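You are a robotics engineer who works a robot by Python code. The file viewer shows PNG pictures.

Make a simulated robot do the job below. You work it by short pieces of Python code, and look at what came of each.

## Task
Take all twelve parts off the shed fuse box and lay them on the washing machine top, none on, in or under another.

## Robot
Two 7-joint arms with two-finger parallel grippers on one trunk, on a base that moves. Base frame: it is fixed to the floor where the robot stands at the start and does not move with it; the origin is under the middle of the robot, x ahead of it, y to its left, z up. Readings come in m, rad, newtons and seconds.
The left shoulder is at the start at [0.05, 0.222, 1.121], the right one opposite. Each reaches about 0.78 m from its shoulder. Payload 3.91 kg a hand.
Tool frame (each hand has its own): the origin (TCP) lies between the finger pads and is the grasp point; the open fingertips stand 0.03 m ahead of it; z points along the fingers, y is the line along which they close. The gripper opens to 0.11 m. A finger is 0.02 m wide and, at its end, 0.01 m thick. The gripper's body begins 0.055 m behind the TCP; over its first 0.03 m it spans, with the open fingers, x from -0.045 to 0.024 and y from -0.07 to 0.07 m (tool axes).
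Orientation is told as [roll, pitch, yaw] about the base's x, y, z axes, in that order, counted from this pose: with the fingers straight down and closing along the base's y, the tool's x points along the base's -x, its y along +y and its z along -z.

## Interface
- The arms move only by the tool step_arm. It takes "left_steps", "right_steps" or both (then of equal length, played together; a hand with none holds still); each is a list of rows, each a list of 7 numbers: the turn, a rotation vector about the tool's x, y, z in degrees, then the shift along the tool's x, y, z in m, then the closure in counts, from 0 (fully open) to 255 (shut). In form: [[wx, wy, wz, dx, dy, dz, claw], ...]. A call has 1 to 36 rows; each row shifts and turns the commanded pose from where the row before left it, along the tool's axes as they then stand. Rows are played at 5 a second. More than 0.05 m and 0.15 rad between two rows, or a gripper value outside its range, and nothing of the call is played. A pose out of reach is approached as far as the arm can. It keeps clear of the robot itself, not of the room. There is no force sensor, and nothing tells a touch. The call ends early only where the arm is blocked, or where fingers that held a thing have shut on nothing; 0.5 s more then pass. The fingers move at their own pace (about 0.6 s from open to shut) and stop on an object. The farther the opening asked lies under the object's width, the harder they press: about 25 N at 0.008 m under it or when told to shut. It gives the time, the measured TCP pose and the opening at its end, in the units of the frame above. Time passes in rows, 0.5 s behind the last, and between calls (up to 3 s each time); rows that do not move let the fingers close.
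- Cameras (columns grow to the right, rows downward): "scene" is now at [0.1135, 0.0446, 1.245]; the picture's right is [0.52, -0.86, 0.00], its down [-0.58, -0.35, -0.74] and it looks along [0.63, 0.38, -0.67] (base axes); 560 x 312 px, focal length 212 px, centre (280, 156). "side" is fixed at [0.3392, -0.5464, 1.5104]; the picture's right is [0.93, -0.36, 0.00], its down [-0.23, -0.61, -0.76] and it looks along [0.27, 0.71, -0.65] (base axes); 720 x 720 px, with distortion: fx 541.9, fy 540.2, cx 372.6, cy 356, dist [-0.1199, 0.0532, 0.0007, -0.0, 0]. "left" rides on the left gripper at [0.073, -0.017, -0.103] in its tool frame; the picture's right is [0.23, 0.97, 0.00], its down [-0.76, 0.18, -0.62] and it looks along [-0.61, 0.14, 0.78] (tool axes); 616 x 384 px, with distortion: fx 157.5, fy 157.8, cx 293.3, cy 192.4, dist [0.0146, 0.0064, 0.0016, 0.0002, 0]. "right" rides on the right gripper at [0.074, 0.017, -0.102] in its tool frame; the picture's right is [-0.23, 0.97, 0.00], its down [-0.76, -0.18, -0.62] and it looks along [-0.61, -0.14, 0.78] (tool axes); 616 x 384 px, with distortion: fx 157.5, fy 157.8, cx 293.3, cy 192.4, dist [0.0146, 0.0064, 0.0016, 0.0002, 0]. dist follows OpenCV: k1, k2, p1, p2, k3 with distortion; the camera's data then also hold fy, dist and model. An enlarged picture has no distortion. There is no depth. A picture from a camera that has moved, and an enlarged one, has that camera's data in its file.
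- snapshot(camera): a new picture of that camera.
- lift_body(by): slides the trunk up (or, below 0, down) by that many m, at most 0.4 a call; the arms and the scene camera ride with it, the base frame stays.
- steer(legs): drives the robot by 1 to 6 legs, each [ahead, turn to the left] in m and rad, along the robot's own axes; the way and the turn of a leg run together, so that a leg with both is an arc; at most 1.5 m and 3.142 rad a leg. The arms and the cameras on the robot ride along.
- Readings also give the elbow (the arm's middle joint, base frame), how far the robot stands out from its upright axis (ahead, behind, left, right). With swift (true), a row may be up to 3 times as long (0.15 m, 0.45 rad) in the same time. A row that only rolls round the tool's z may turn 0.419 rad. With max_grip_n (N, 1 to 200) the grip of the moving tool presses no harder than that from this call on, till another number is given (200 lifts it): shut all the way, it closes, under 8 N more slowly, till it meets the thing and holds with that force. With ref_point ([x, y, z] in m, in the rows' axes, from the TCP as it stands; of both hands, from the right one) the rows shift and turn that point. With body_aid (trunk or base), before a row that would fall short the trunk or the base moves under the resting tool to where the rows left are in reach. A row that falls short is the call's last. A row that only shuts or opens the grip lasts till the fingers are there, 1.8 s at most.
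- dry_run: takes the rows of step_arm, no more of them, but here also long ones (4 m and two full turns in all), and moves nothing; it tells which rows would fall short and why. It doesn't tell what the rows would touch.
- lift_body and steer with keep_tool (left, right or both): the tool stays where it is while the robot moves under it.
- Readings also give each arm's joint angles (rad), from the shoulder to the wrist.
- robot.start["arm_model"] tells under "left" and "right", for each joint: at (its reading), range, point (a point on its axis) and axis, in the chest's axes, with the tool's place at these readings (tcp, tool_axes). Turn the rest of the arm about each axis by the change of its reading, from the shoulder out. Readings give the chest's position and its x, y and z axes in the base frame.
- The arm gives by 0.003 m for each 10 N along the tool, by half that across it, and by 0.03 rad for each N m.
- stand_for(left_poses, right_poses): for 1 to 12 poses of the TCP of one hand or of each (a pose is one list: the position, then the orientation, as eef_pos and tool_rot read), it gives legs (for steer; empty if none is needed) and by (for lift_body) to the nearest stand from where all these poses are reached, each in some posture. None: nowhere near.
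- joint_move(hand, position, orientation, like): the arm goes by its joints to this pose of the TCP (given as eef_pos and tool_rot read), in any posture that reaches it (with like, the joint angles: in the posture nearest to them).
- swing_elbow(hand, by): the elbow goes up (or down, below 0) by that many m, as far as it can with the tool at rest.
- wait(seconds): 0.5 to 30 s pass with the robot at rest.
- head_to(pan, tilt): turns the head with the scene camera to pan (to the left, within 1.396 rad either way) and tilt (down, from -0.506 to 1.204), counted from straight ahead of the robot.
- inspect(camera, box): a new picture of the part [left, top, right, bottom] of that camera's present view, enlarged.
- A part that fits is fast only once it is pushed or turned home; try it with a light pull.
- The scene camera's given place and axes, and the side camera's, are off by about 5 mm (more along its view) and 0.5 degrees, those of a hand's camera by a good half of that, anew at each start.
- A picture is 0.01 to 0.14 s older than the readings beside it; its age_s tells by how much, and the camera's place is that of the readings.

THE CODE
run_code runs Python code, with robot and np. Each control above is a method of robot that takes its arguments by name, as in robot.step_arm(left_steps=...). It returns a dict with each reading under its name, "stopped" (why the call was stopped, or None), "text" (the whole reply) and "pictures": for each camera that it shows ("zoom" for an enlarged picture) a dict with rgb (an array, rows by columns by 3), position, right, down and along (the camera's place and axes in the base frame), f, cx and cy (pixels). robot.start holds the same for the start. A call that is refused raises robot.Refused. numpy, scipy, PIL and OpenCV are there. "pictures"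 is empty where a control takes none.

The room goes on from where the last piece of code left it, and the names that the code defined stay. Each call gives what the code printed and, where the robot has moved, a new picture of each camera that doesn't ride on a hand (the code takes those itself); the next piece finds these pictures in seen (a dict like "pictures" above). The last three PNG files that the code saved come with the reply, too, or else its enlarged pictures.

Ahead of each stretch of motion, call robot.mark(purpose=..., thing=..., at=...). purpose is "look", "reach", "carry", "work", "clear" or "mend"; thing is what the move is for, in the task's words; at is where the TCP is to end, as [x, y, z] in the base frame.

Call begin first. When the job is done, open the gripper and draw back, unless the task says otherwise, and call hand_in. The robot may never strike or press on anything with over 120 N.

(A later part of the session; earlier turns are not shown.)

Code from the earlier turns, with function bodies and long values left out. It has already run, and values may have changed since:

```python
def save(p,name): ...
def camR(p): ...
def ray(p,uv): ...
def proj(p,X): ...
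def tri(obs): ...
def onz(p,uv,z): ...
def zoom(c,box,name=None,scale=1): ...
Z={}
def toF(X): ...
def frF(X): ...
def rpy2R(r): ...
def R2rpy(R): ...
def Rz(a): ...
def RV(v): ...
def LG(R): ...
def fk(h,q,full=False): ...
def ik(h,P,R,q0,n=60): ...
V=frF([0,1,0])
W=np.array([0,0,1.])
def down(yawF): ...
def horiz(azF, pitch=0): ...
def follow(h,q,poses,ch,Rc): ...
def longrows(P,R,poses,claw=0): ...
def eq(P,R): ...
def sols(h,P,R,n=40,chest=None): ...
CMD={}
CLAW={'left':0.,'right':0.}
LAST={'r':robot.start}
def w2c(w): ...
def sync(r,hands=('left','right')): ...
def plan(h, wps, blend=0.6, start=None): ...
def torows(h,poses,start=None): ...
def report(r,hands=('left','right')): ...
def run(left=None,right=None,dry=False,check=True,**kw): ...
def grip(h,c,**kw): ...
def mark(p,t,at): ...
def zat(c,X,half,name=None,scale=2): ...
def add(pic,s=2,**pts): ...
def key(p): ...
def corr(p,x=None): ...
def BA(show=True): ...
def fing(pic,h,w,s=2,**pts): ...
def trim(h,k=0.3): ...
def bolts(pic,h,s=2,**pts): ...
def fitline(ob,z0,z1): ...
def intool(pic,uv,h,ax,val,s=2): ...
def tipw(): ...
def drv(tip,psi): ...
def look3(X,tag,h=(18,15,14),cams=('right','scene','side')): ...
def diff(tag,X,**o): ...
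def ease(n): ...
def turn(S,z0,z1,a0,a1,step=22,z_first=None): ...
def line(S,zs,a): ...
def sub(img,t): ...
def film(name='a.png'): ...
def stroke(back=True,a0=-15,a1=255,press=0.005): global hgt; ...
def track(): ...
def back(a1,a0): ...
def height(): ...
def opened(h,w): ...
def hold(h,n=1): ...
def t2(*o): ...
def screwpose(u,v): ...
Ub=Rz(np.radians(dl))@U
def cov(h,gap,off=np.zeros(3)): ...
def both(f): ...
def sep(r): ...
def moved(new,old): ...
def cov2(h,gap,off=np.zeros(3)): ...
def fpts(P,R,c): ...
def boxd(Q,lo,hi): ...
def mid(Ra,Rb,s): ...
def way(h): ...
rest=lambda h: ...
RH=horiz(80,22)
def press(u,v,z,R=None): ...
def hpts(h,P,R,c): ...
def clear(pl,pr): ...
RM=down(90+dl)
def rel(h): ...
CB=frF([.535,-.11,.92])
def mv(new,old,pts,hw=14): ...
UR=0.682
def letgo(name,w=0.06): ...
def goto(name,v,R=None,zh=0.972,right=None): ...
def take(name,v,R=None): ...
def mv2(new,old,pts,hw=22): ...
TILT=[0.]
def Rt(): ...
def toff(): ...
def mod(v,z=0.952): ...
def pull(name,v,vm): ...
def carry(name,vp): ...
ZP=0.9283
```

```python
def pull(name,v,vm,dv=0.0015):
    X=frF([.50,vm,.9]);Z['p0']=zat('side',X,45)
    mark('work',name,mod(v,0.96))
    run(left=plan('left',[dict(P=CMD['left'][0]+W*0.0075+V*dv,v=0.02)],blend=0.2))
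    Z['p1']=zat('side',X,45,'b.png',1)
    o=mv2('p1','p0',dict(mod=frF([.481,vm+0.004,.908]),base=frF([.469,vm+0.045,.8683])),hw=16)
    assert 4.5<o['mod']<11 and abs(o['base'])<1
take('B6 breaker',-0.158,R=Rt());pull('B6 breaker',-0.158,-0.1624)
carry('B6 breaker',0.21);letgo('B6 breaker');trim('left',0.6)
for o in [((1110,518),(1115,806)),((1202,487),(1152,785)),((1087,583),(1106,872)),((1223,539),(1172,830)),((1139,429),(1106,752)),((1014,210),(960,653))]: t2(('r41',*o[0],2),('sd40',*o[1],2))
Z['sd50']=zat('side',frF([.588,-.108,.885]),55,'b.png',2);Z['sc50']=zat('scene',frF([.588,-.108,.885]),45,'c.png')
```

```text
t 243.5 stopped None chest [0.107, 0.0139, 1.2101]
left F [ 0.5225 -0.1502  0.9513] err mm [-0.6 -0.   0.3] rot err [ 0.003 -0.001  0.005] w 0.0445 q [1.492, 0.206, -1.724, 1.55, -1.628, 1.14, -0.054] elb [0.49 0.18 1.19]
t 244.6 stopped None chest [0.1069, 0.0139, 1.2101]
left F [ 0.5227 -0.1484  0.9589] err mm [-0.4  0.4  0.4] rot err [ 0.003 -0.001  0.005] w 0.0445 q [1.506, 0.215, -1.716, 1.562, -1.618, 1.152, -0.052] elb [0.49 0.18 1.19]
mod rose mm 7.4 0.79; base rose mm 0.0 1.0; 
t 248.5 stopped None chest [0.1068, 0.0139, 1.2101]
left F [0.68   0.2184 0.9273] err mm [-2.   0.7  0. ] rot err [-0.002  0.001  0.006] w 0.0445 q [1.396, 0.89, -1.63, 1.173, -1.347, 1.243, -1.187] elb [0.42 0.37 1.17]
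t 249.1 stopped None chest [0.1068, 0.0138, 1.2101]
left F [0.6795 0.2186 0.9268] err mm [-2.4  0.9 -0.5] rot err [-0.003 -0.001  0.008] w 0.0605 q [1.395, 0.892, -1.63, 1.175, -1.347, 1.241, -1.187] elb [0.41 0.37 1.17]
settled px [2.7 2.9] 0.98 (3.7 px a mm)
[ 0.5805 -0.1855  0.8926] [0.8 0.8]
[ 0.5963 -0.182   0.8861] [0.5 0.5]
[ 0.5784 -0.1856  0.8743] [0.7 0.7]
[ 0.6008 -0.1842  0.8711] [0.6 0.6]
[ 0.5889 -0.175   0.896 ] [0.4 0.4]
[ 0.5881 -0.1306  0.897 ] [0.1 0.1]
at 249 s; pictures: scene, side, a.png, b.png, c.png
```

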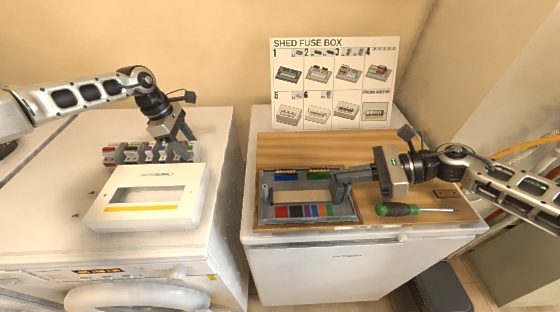

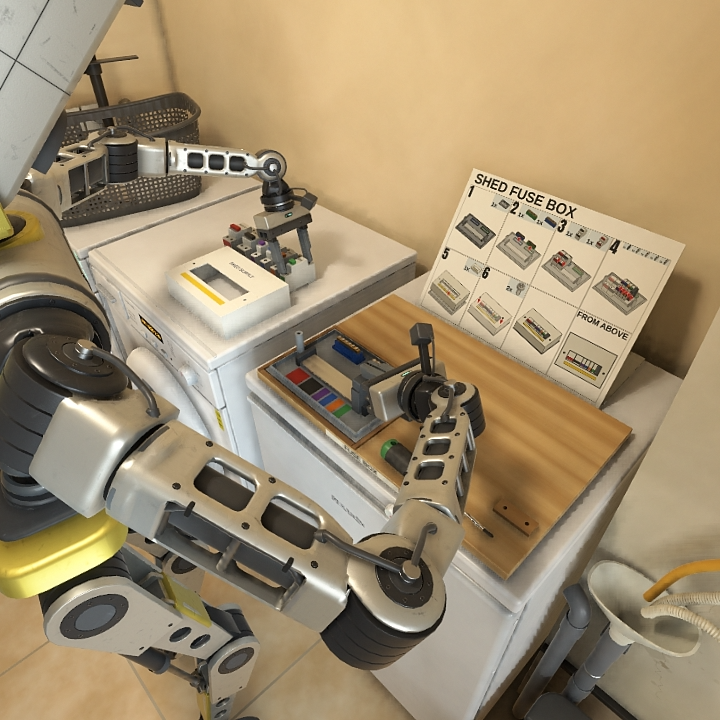

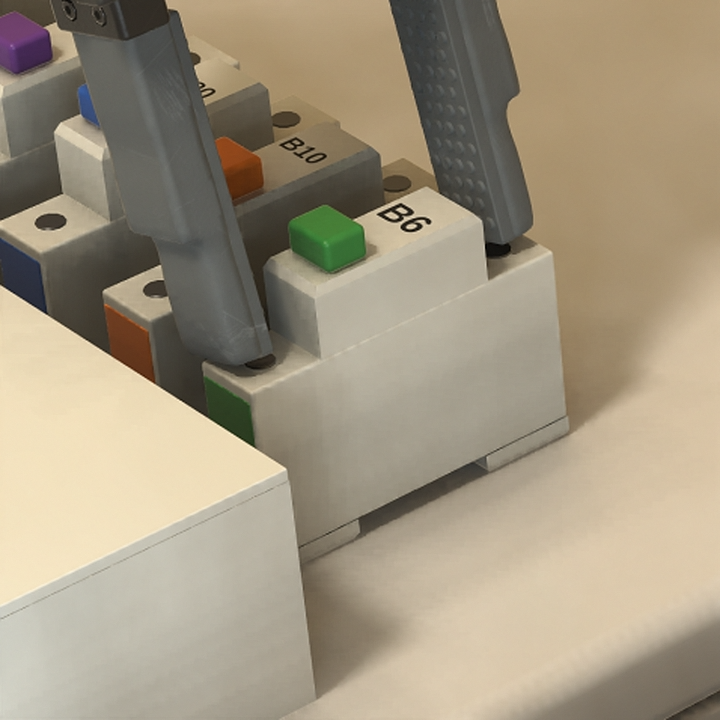

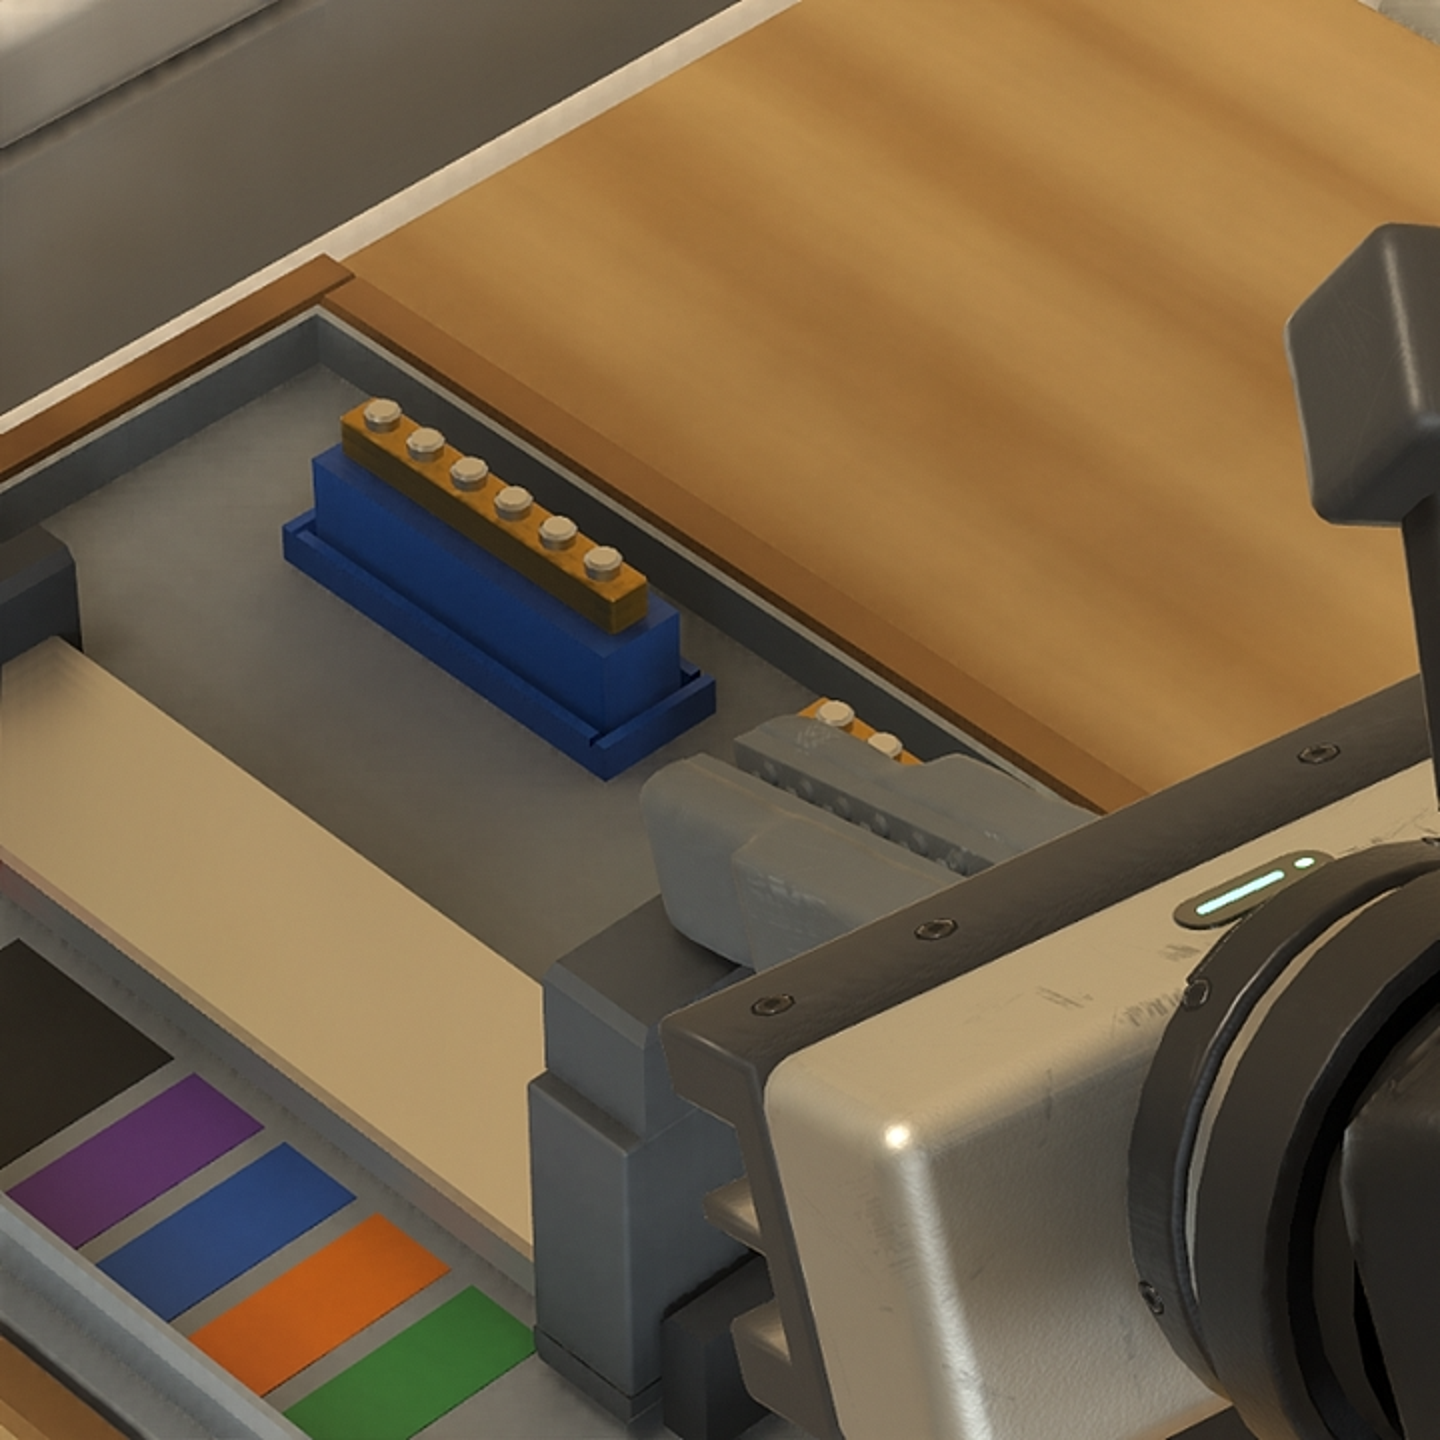

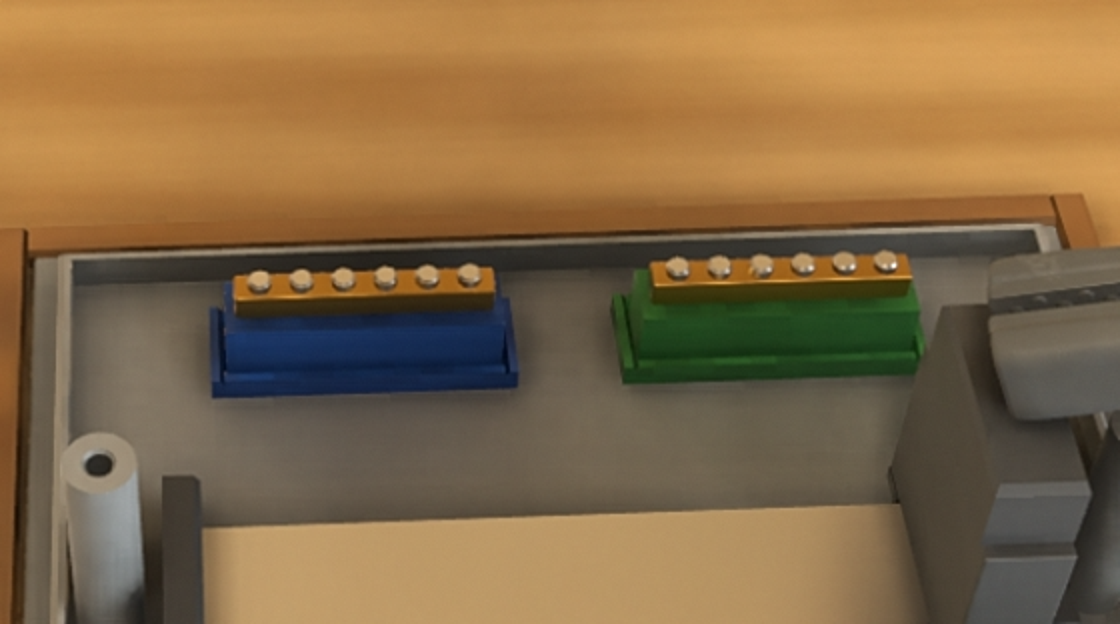

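```python
def bar(v,zt): return frF([0.5883,v,zt+0.03])+toff()
TILT[0]=0.
P=CMD['left'][0].copy();B=bar(-0.063,0.8785);mark('reach','blue terminal bar',B)
pl=plan('left',[dict(P=P+W*0.045,v=0.12),dict(P=B+W*0.075+V*0.02,R=Rt(),c=w2c(0.028),v=0.22),dict(P=B+W*0.05,v=0.15),dict(P=B+W*0.022,v=0.08)],blend=0.5)
pr=plan('right',[dict(T=1.8),dict(P=CMD['right'][0]-W*0.003,v=0.01)])
clear(pl[-8:],pr[-8:])
run(left=pl,right=pr)
Z['l51']=zat('left',B-W*0.02,90,'b.png');Z['sc51']=zat('scene',frF([.56,-.108,.9]),70,'c.png')
```

```text
0 [0.055 0.087 0.    0.325 0.219]
1 [0.017 0.123 0.    0.325 0.184]
2 [0.006 0.159 0.    0.325 0.154]
3 [0.    0.187 0.    0.325 0.124]
4 [0.    0.196 0.    0.325 0.106]
5 [0.    0.192 0.    0.325 0.097]
6 [0.    0.188 0.    0.325 0.091]
7 [0.    0.187 0.    0.325 0.089]
t 252.4 stopped None chest [0.1071, 0.0138, 1.2082]
left F [ 0.5872 -0.0647  0.9285] err mm [-1.1 -1.7 -2. ] rot err [ 0.001 -0.003  0.003] w 0.0272 q [1.497, 0.265, -1.766, 1.372, -1.6, 1.349, -0.293] elb [0.48 0.2  1.19]
right F [ 0.5233 -0.2032  0.9572] err mm [0.4 0.5 8.7] rot err [ 0.019 -0.011 -0.004] w 0.0024 q [0.855, 0.913, -1.19, 1.625, -0.757, 0.859, -1.503] elb [ 0.24 -0.5   1.08]
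at 252 s; pictures: scene, side, b.png, c.png
```

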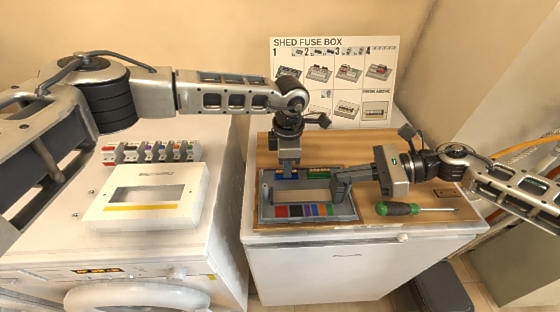

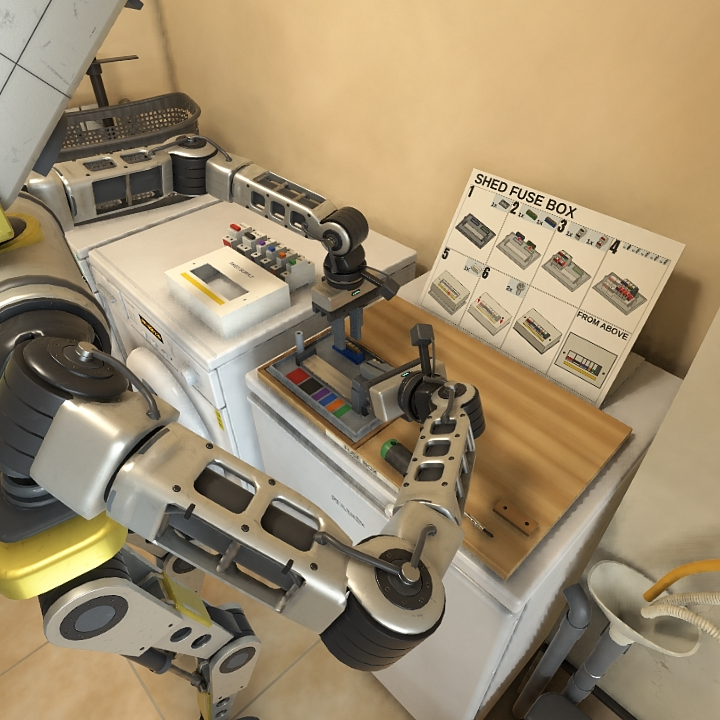

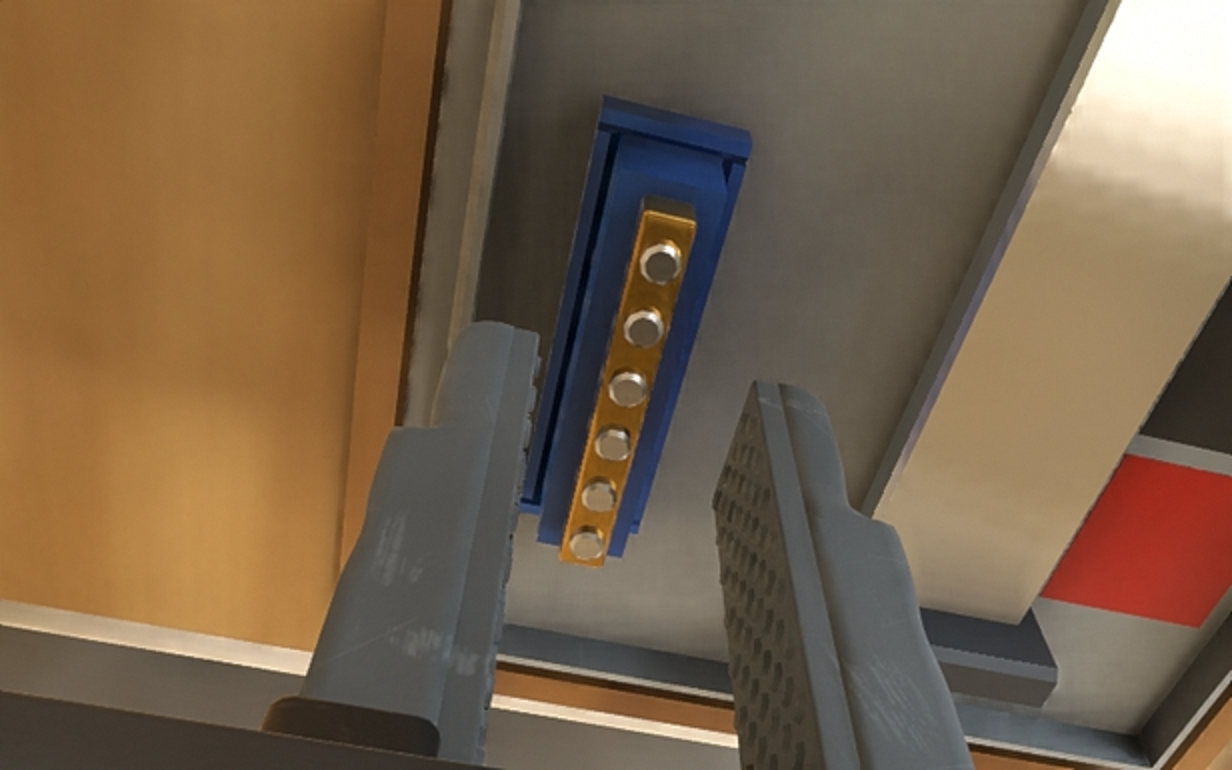

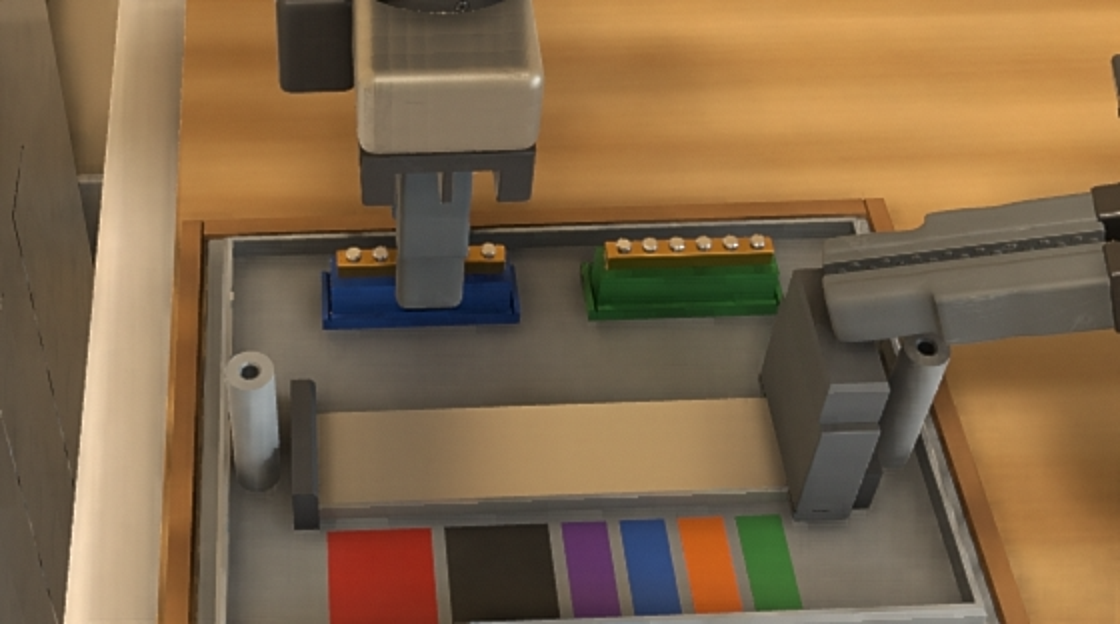

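```python
def takebar(name,B,v):
    trim('left',0.7)
    p=plan('left',[dict(P=B,R=Rt(),v=0.05,c=w2c(0.024))],blend=0.4)
    r=run(left=p+[p[-1],(*p[-1][:2],255.)]);assert 0.011<r['left_width']<0.017
    X=frF([.54,-0.06,.88]);Z['p0']=zat('side',X,70)
    mark('work',name,B+W*0.008)
    run(left=plan('left',[dict(P=B+W*0.007,v=0.02)],blend=0.2))
    Z['p1']=zat('side',X,70,'b.png',2)
    return mv2('p1','p0',dict(bar=frF([.588,v+0.0228,.8966]),baseFL=frF([.469,-.0294,.8683]),baseBL=frF([.612,.003,.8766]),post=frF([.5214,-.008,.923])),hw=13)
takebar('blue terminal bar',B,-0.063)
Z['sc52']=zat('scene',frF([.56,-.108,.9]),70,'c.png')
```

```text
t 254.1 stopped None chest [0.107, 0.0137, 1.2082]
left F [ 0.5894 -0.062   0.9093] err mm [1.1 1.  0.8] rot err [ 0.002  0.005 -0.006] w 0.013 q [1.463, 0.257, -1.78, 1.337, -1.614, 1.321, -0.321] elb [0.49 0.19 1.17]
t 255.1 stopped None chest [0.1071, 0.0138, 1.2082]
left F [ 0.5891 -0.0632  0.9171] err mm [ 0.8 -0.2  1.6] rot err [ 0.002  0.003 -0.006] w 0.013 q [1.475, 0.26, -1.773, 1.346, -1.609, 1.333, -0.318] elb [0.48 0.2  1.18]
bar rose mm 8.0 0.44; baseFL rose mm 0.0 1.0; baseBL rose mm 14.3 0.66; post rose mm -0.0 1.0;
at 255 s; pictures: scene, side, b.png, c.png
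```

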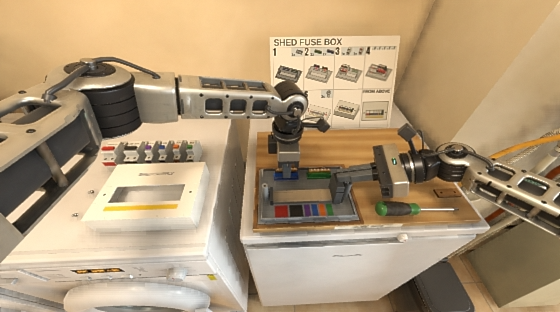

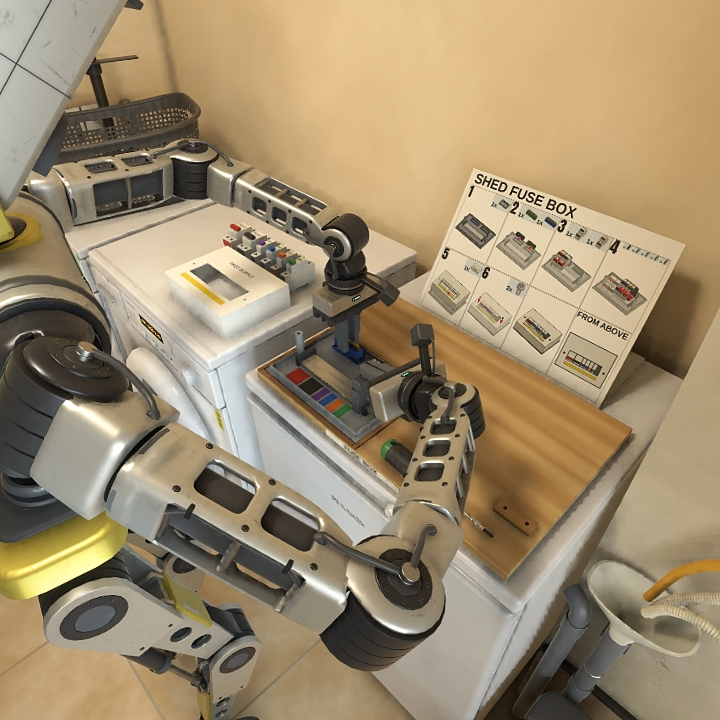

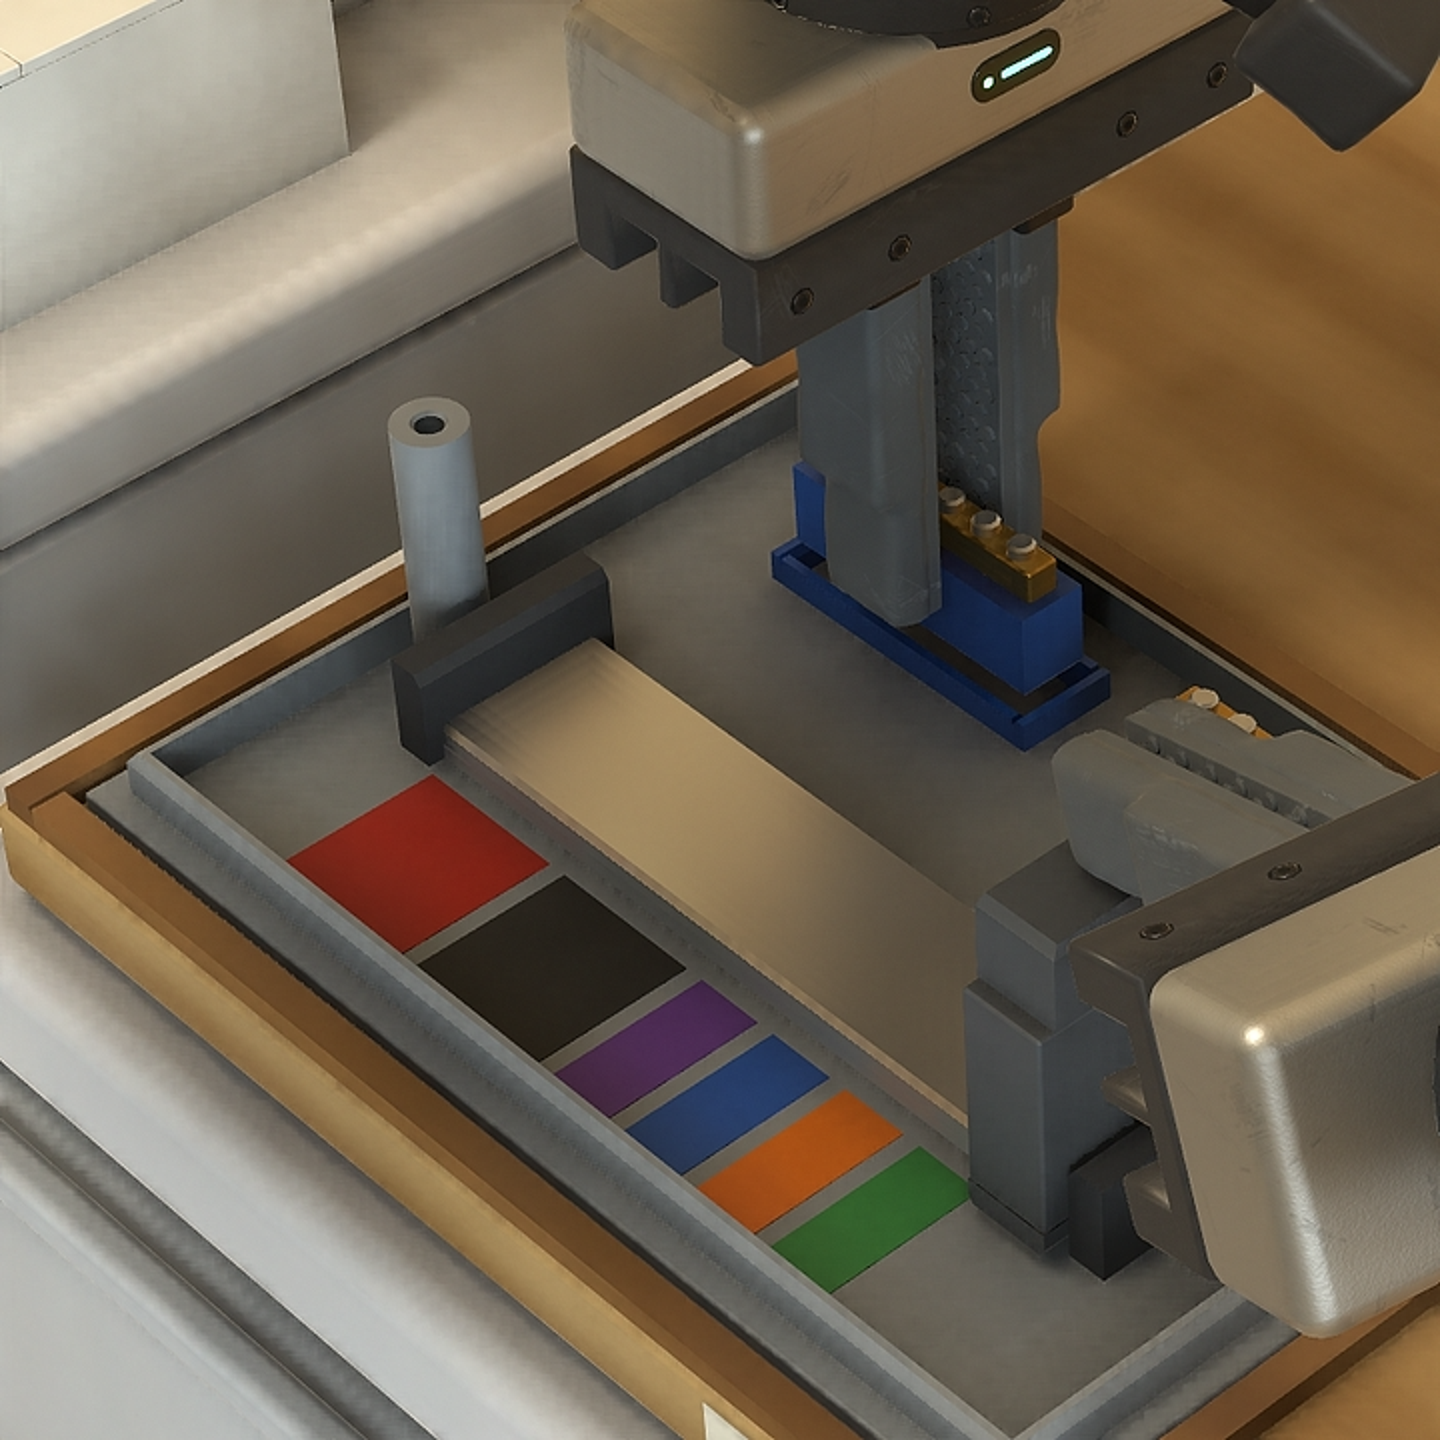

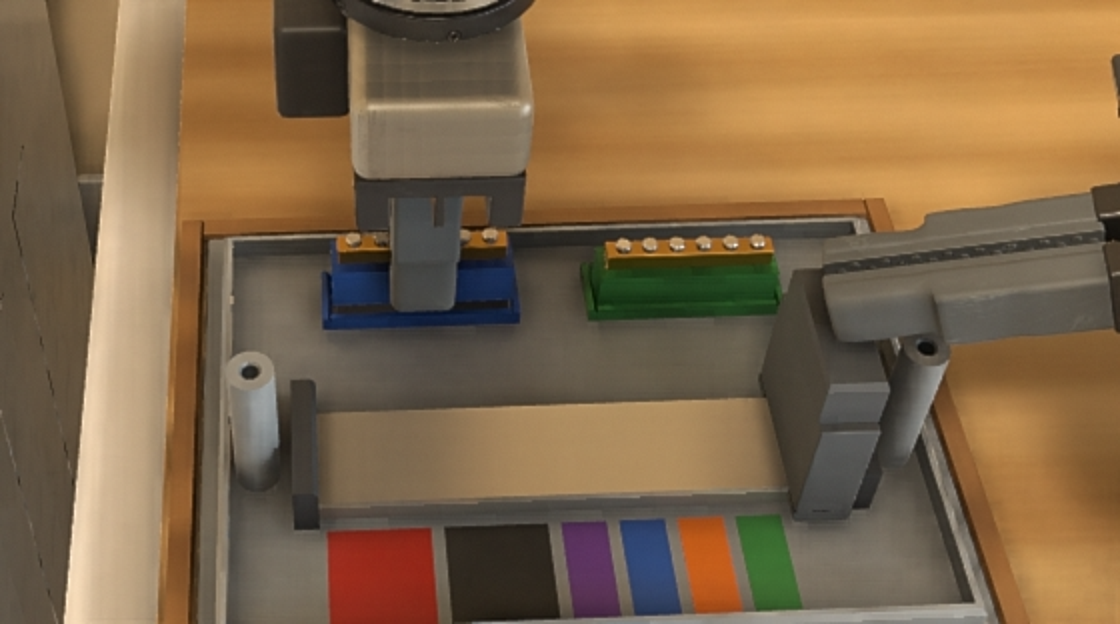

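```python
def carrybar(name,B,u,v):
    T=frF([u,v,0])+toff();T[2]=B[2]-0.0205;mark('carry',name,T)
    return run(left=plan('left',[dict(P=B+W*0.07+V*0.02,v=0.14),dict(P=T+W*0.09-V*0.06,R=Rt(),v=0.235),dict(P=T+W*0.04,v=0.2),dict(P=T+W*0.008,v=0.1),dict(P=T,v=0.025)],blend=0.5))
carrybar('blue terminal bar',B,0.565,0.55);letgo('blue terminal bar',0.028);trim('left',0.6)
TILT[0]=18.
P=CMD['left'][0].copy();B=bar(-0.1533,0.881);mark('reach','green terminal bar',B)
pl=plan('left',[dict(P=P+W*0.04,v=0.12),dict(P=P+W*0.085-V*0.06,v=0.2),dict(P=B+W*0.07+V*0.045,R=Rt(),v=0.235),dict(P=B+W*0.045+V*0.005,v=0.15),dict(P=B+W*0.022,v=0.08)],blend=0.5)
clear(pl[-7:]+[(B,Rt(),w2c(0.024))],[(np.array(LAST['r']['right_eef_pos']),RH,CLAW['right'])]);run(left=pl,dry=True)
```

```text
t 259.7 stopped None chest [0.1073, 0.0142, 1.2111]
left F [0.5672 0.5513 0.8895] err mm [2.2 1.3 1.5] rot err [ 0.002  0.005 -0.006] w 0.013 q [1.386, 1.312, -1.88, 0.895, -1.292, 1.169, -1.885] elb [0.32 0.45 1.19]
t 260.3 stopped None chest [0.1072, 0.0142, 1.2111]
left F [0.5675 0.5518 0.8898] err mm [2.5 1.8 1.8] rot err [ 0.002  0.003 -0.006] w 0.0282 q [1.386, 1.312, -1.878, 0.892, -1.292, 1.169, -1.887] elb [0.32 0.45 1.19]
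settled px [-29.    3.2] 0.73 (3.7 px a mm)
0 [0.003 0.162 0.    0.325 0.134]
1 [0.002 0.194 0.    0.325 0.09 ]
2 [0.    0.221 0.    0.325 0.056]
3 [0.    0.238 0.    0.325 0.039]
4 [0.    0.244 0.    0.325 0.034]
5 [0.    0.244 0.    0.325 0.034]
6 [0.    0.244 0.    0.325 0.034]
7 [0.    0.237 0.    0.325 0.024]
22 rows: every row is in reach
at 260 s; pictures: scene, side, a.png
```

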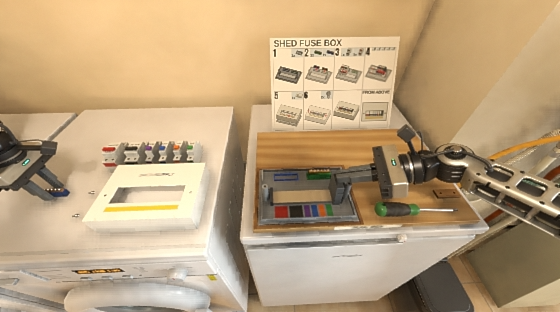

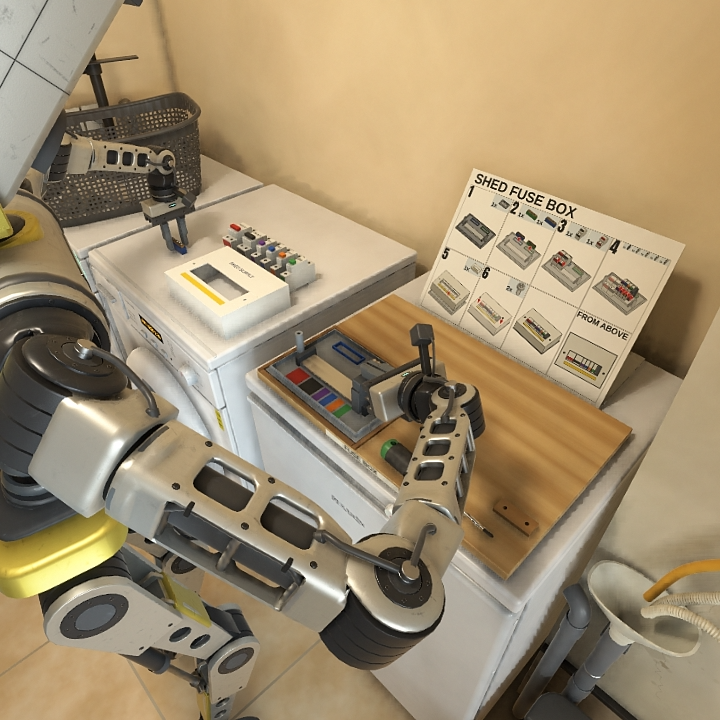

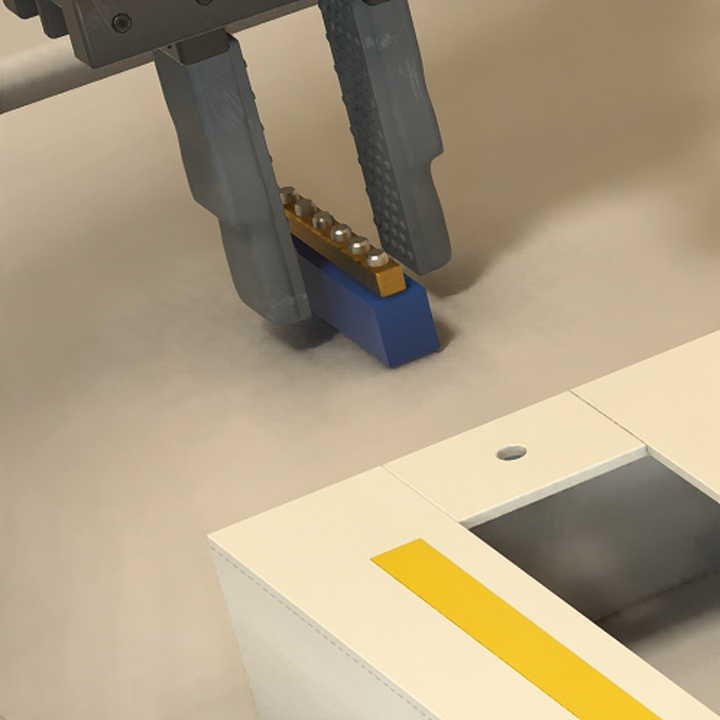

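```python
r=run(left=pl)
assert np.linalg.norm(np.array(r['left_eef_pos'])-CMD['left'][0])<0.005
takebar('green terminal bar',B,-0.1533)
Z['sc52']=zat('scene',frF([.56,-.108,.9]),70,'c.png');Z['r52']=zat('right',frF([.588,-.153,.885]),60,'a.png')
```

```text
t 265.2 stopped None chest [0.1073, 0.0144, 1.211]
left F [ 0.589  -0.1455  0.9331] err mm [ 0.8 -1.5  1.6] rot err [-0.002  0.003 -0.006] w 0.0282 q [1.449, 0.192, -1.724, 1.283, -1.527, 1.07, -0.347] elb [0.48 0.18 1.17]
t 267.0 stopped None chest [0.1072, 0.0144, 1.211]
left F [ 0.5874 -0.1429  0.9097] err mm [-0.8  1.1  0.2] rot err [-0.001 -0.     0.006] w 0.0127 q [1.408, 0.188, -1.744, 1.267, -1.557, 1.03, -0.346] elb [0.48 0.17 1.16]
t 267.9 stopped None chest [0.1073, 0.0144, 1.211]
left F [ 0.5885 -0.1418  0.9175] err mm [0.3 2.3 1. ] rot err [-0.003 -0.002  0.007] w 0.0127 q [1.421, 0.194, -1.738, 1.276, -1.55, 1.04, -0.342] elb [0.48 0.18 1.17]
bar rose mm -0.0 0.97; baseFL rose mm 0.0 1.0; baseBL rose mm 0.0 0.69; post rose mm -0.0 1.0;
at 268 s; pictures: scene, side, b.png, c.png, a.png
```

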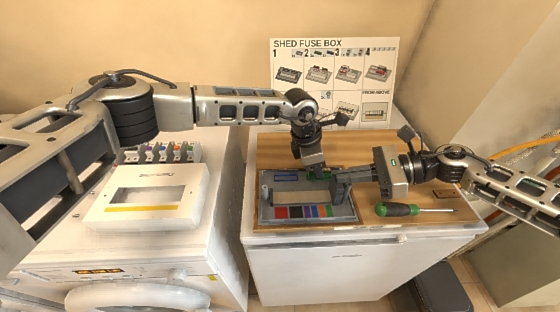

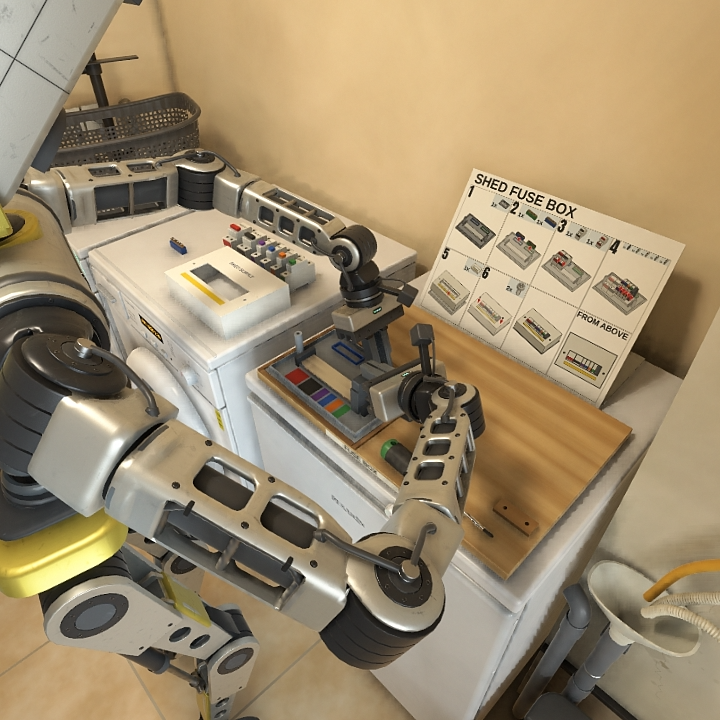

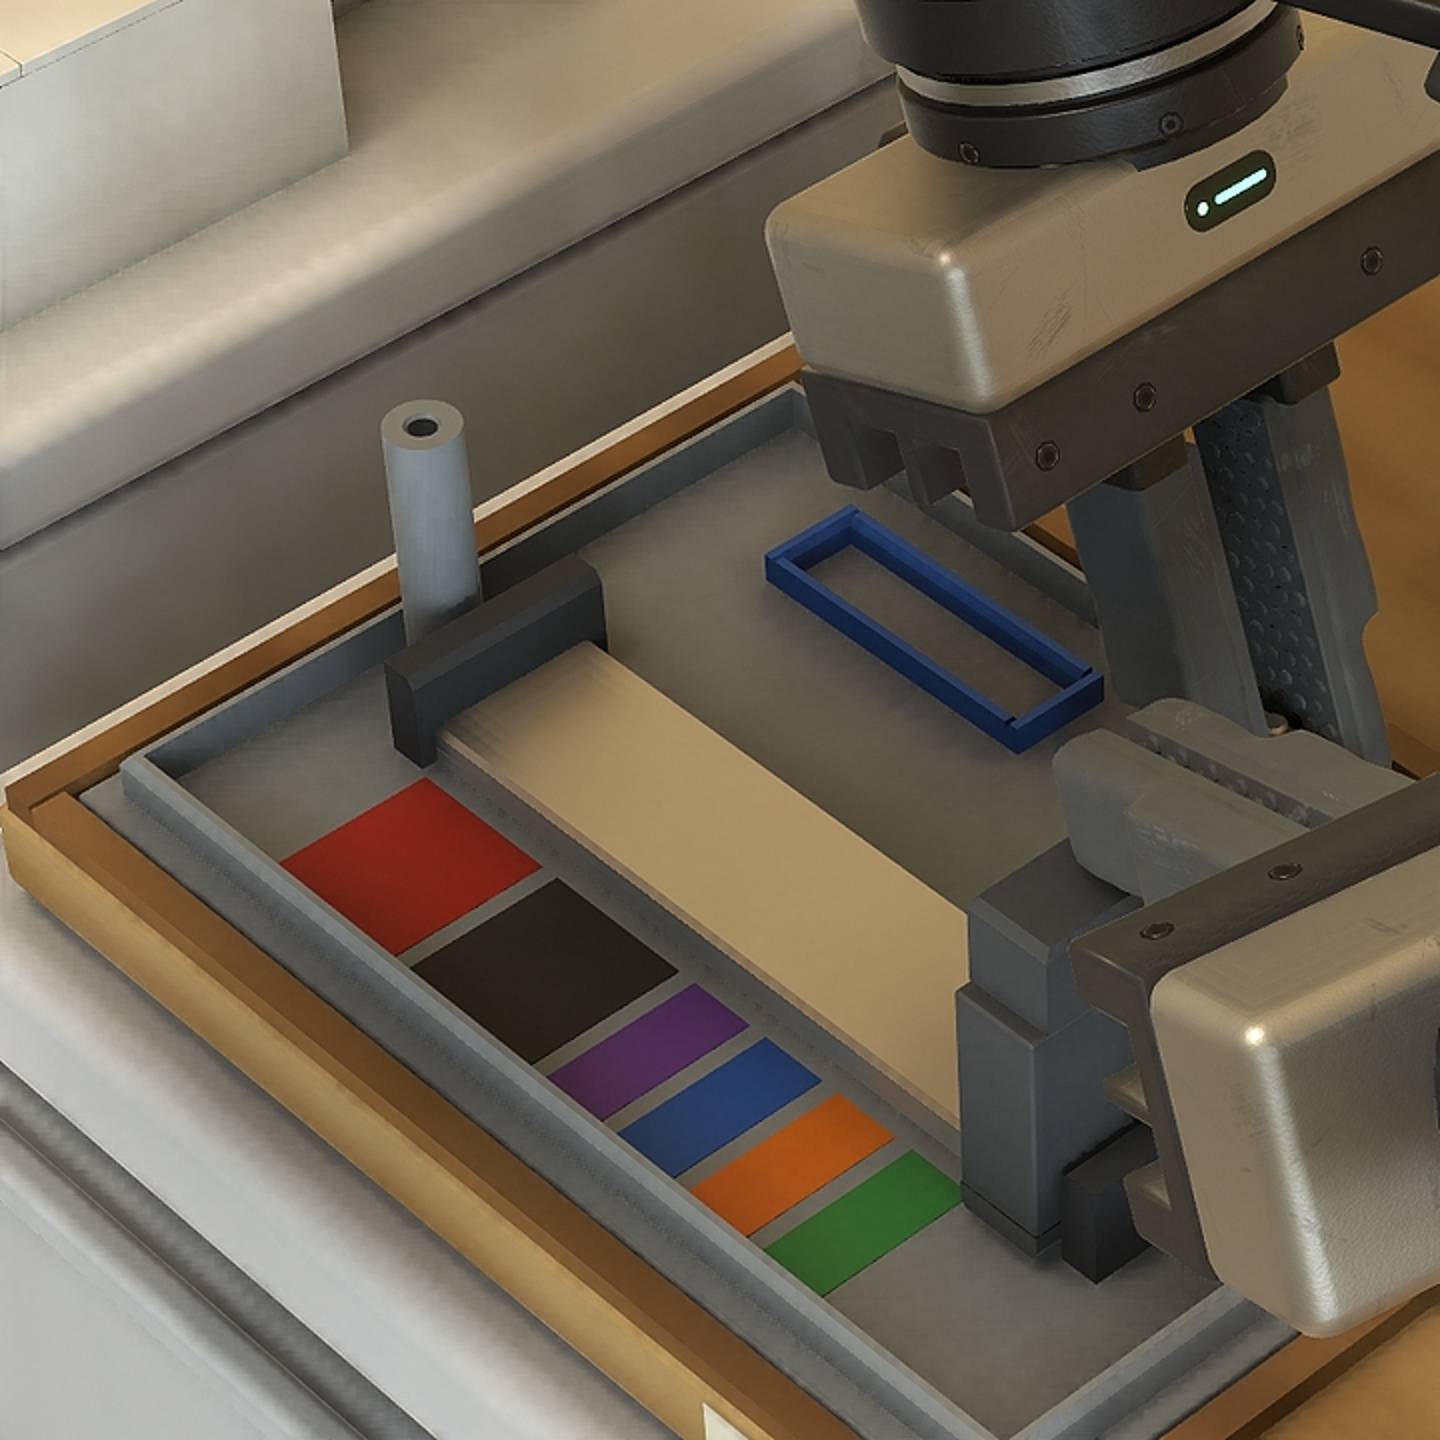

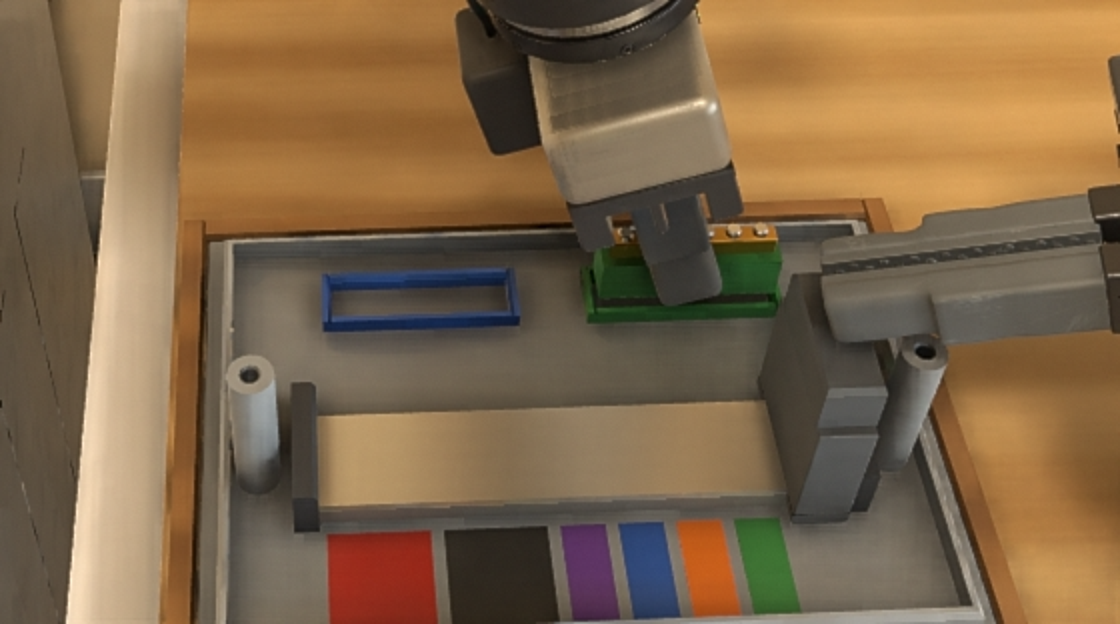

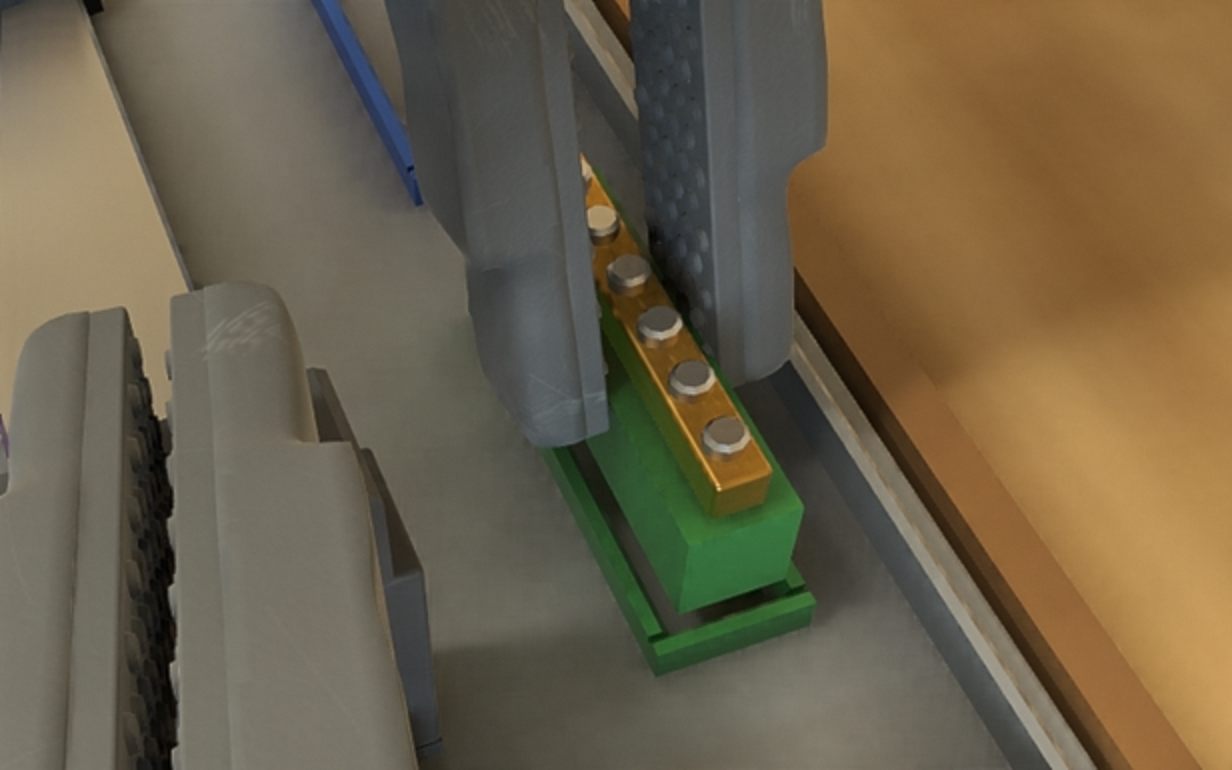

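```python
print(CLAW, {h:(toF(CMD[h][0]) if isinstance(CMD[h],(tuple,list)) else CMD[h]) for h in CMD})
```

```text
{'left': 255.0, 'right': 248.04545454545456} {'left': array([ 0.5882, -0.144 ,  0.9165]), 'right': array([ 0.5228, -0.2037,  0.9485])}
at 268 s; pictures: none, as the robot has not moved
```

```python
z=zat('side',frF([.54,-.14,.92]),90,'a.png',1)
p=robot.snapshot(camera='side')['pictures']['side']
from PIL import Image
Image.fromarray(p['rgb']).save('b.png')
p=robot.snapshot(camera='left')['pictures']['left']
Image.fromarray(p['rgb']).resize((1232,768)).save('c.png')
print(toF(B),toF(CMD['left'][0]),toF(B-toff()))
report(LAST['r'],['left','right'])
```

```text
[ 0.5882 -0.144   0.9095] [ 0.5882 -0.144   0.9165] [ 0.5883 -0.1533  0.911 ]
t 267.9 stopped None chest [0.1073, 0.0144, 1.211]
left F [ 0.5885 -0.1418  0.9175] err mm [0.3 2.3 1. ] rot err [-0.003 -0.002  0.007] w 0.0127 q [1.421, 0.194, -1.738, 1.276, -1.55, 1.04, -0.342] elb [0.48 0.18 1.17]
right F [ 0.5234 -0.2032  0.9572] err mm [0.5 0.5 8.7] rot err [ 0.016 -0.011 -0.002] w 0.0024 q [0.85, 0.909, -1.194, 1.616, -0.756, 0.859, -1.515] elb [ 0.24 -0.5   1.09]
at 268 s; pictures: a.png, b.png, c.png
```

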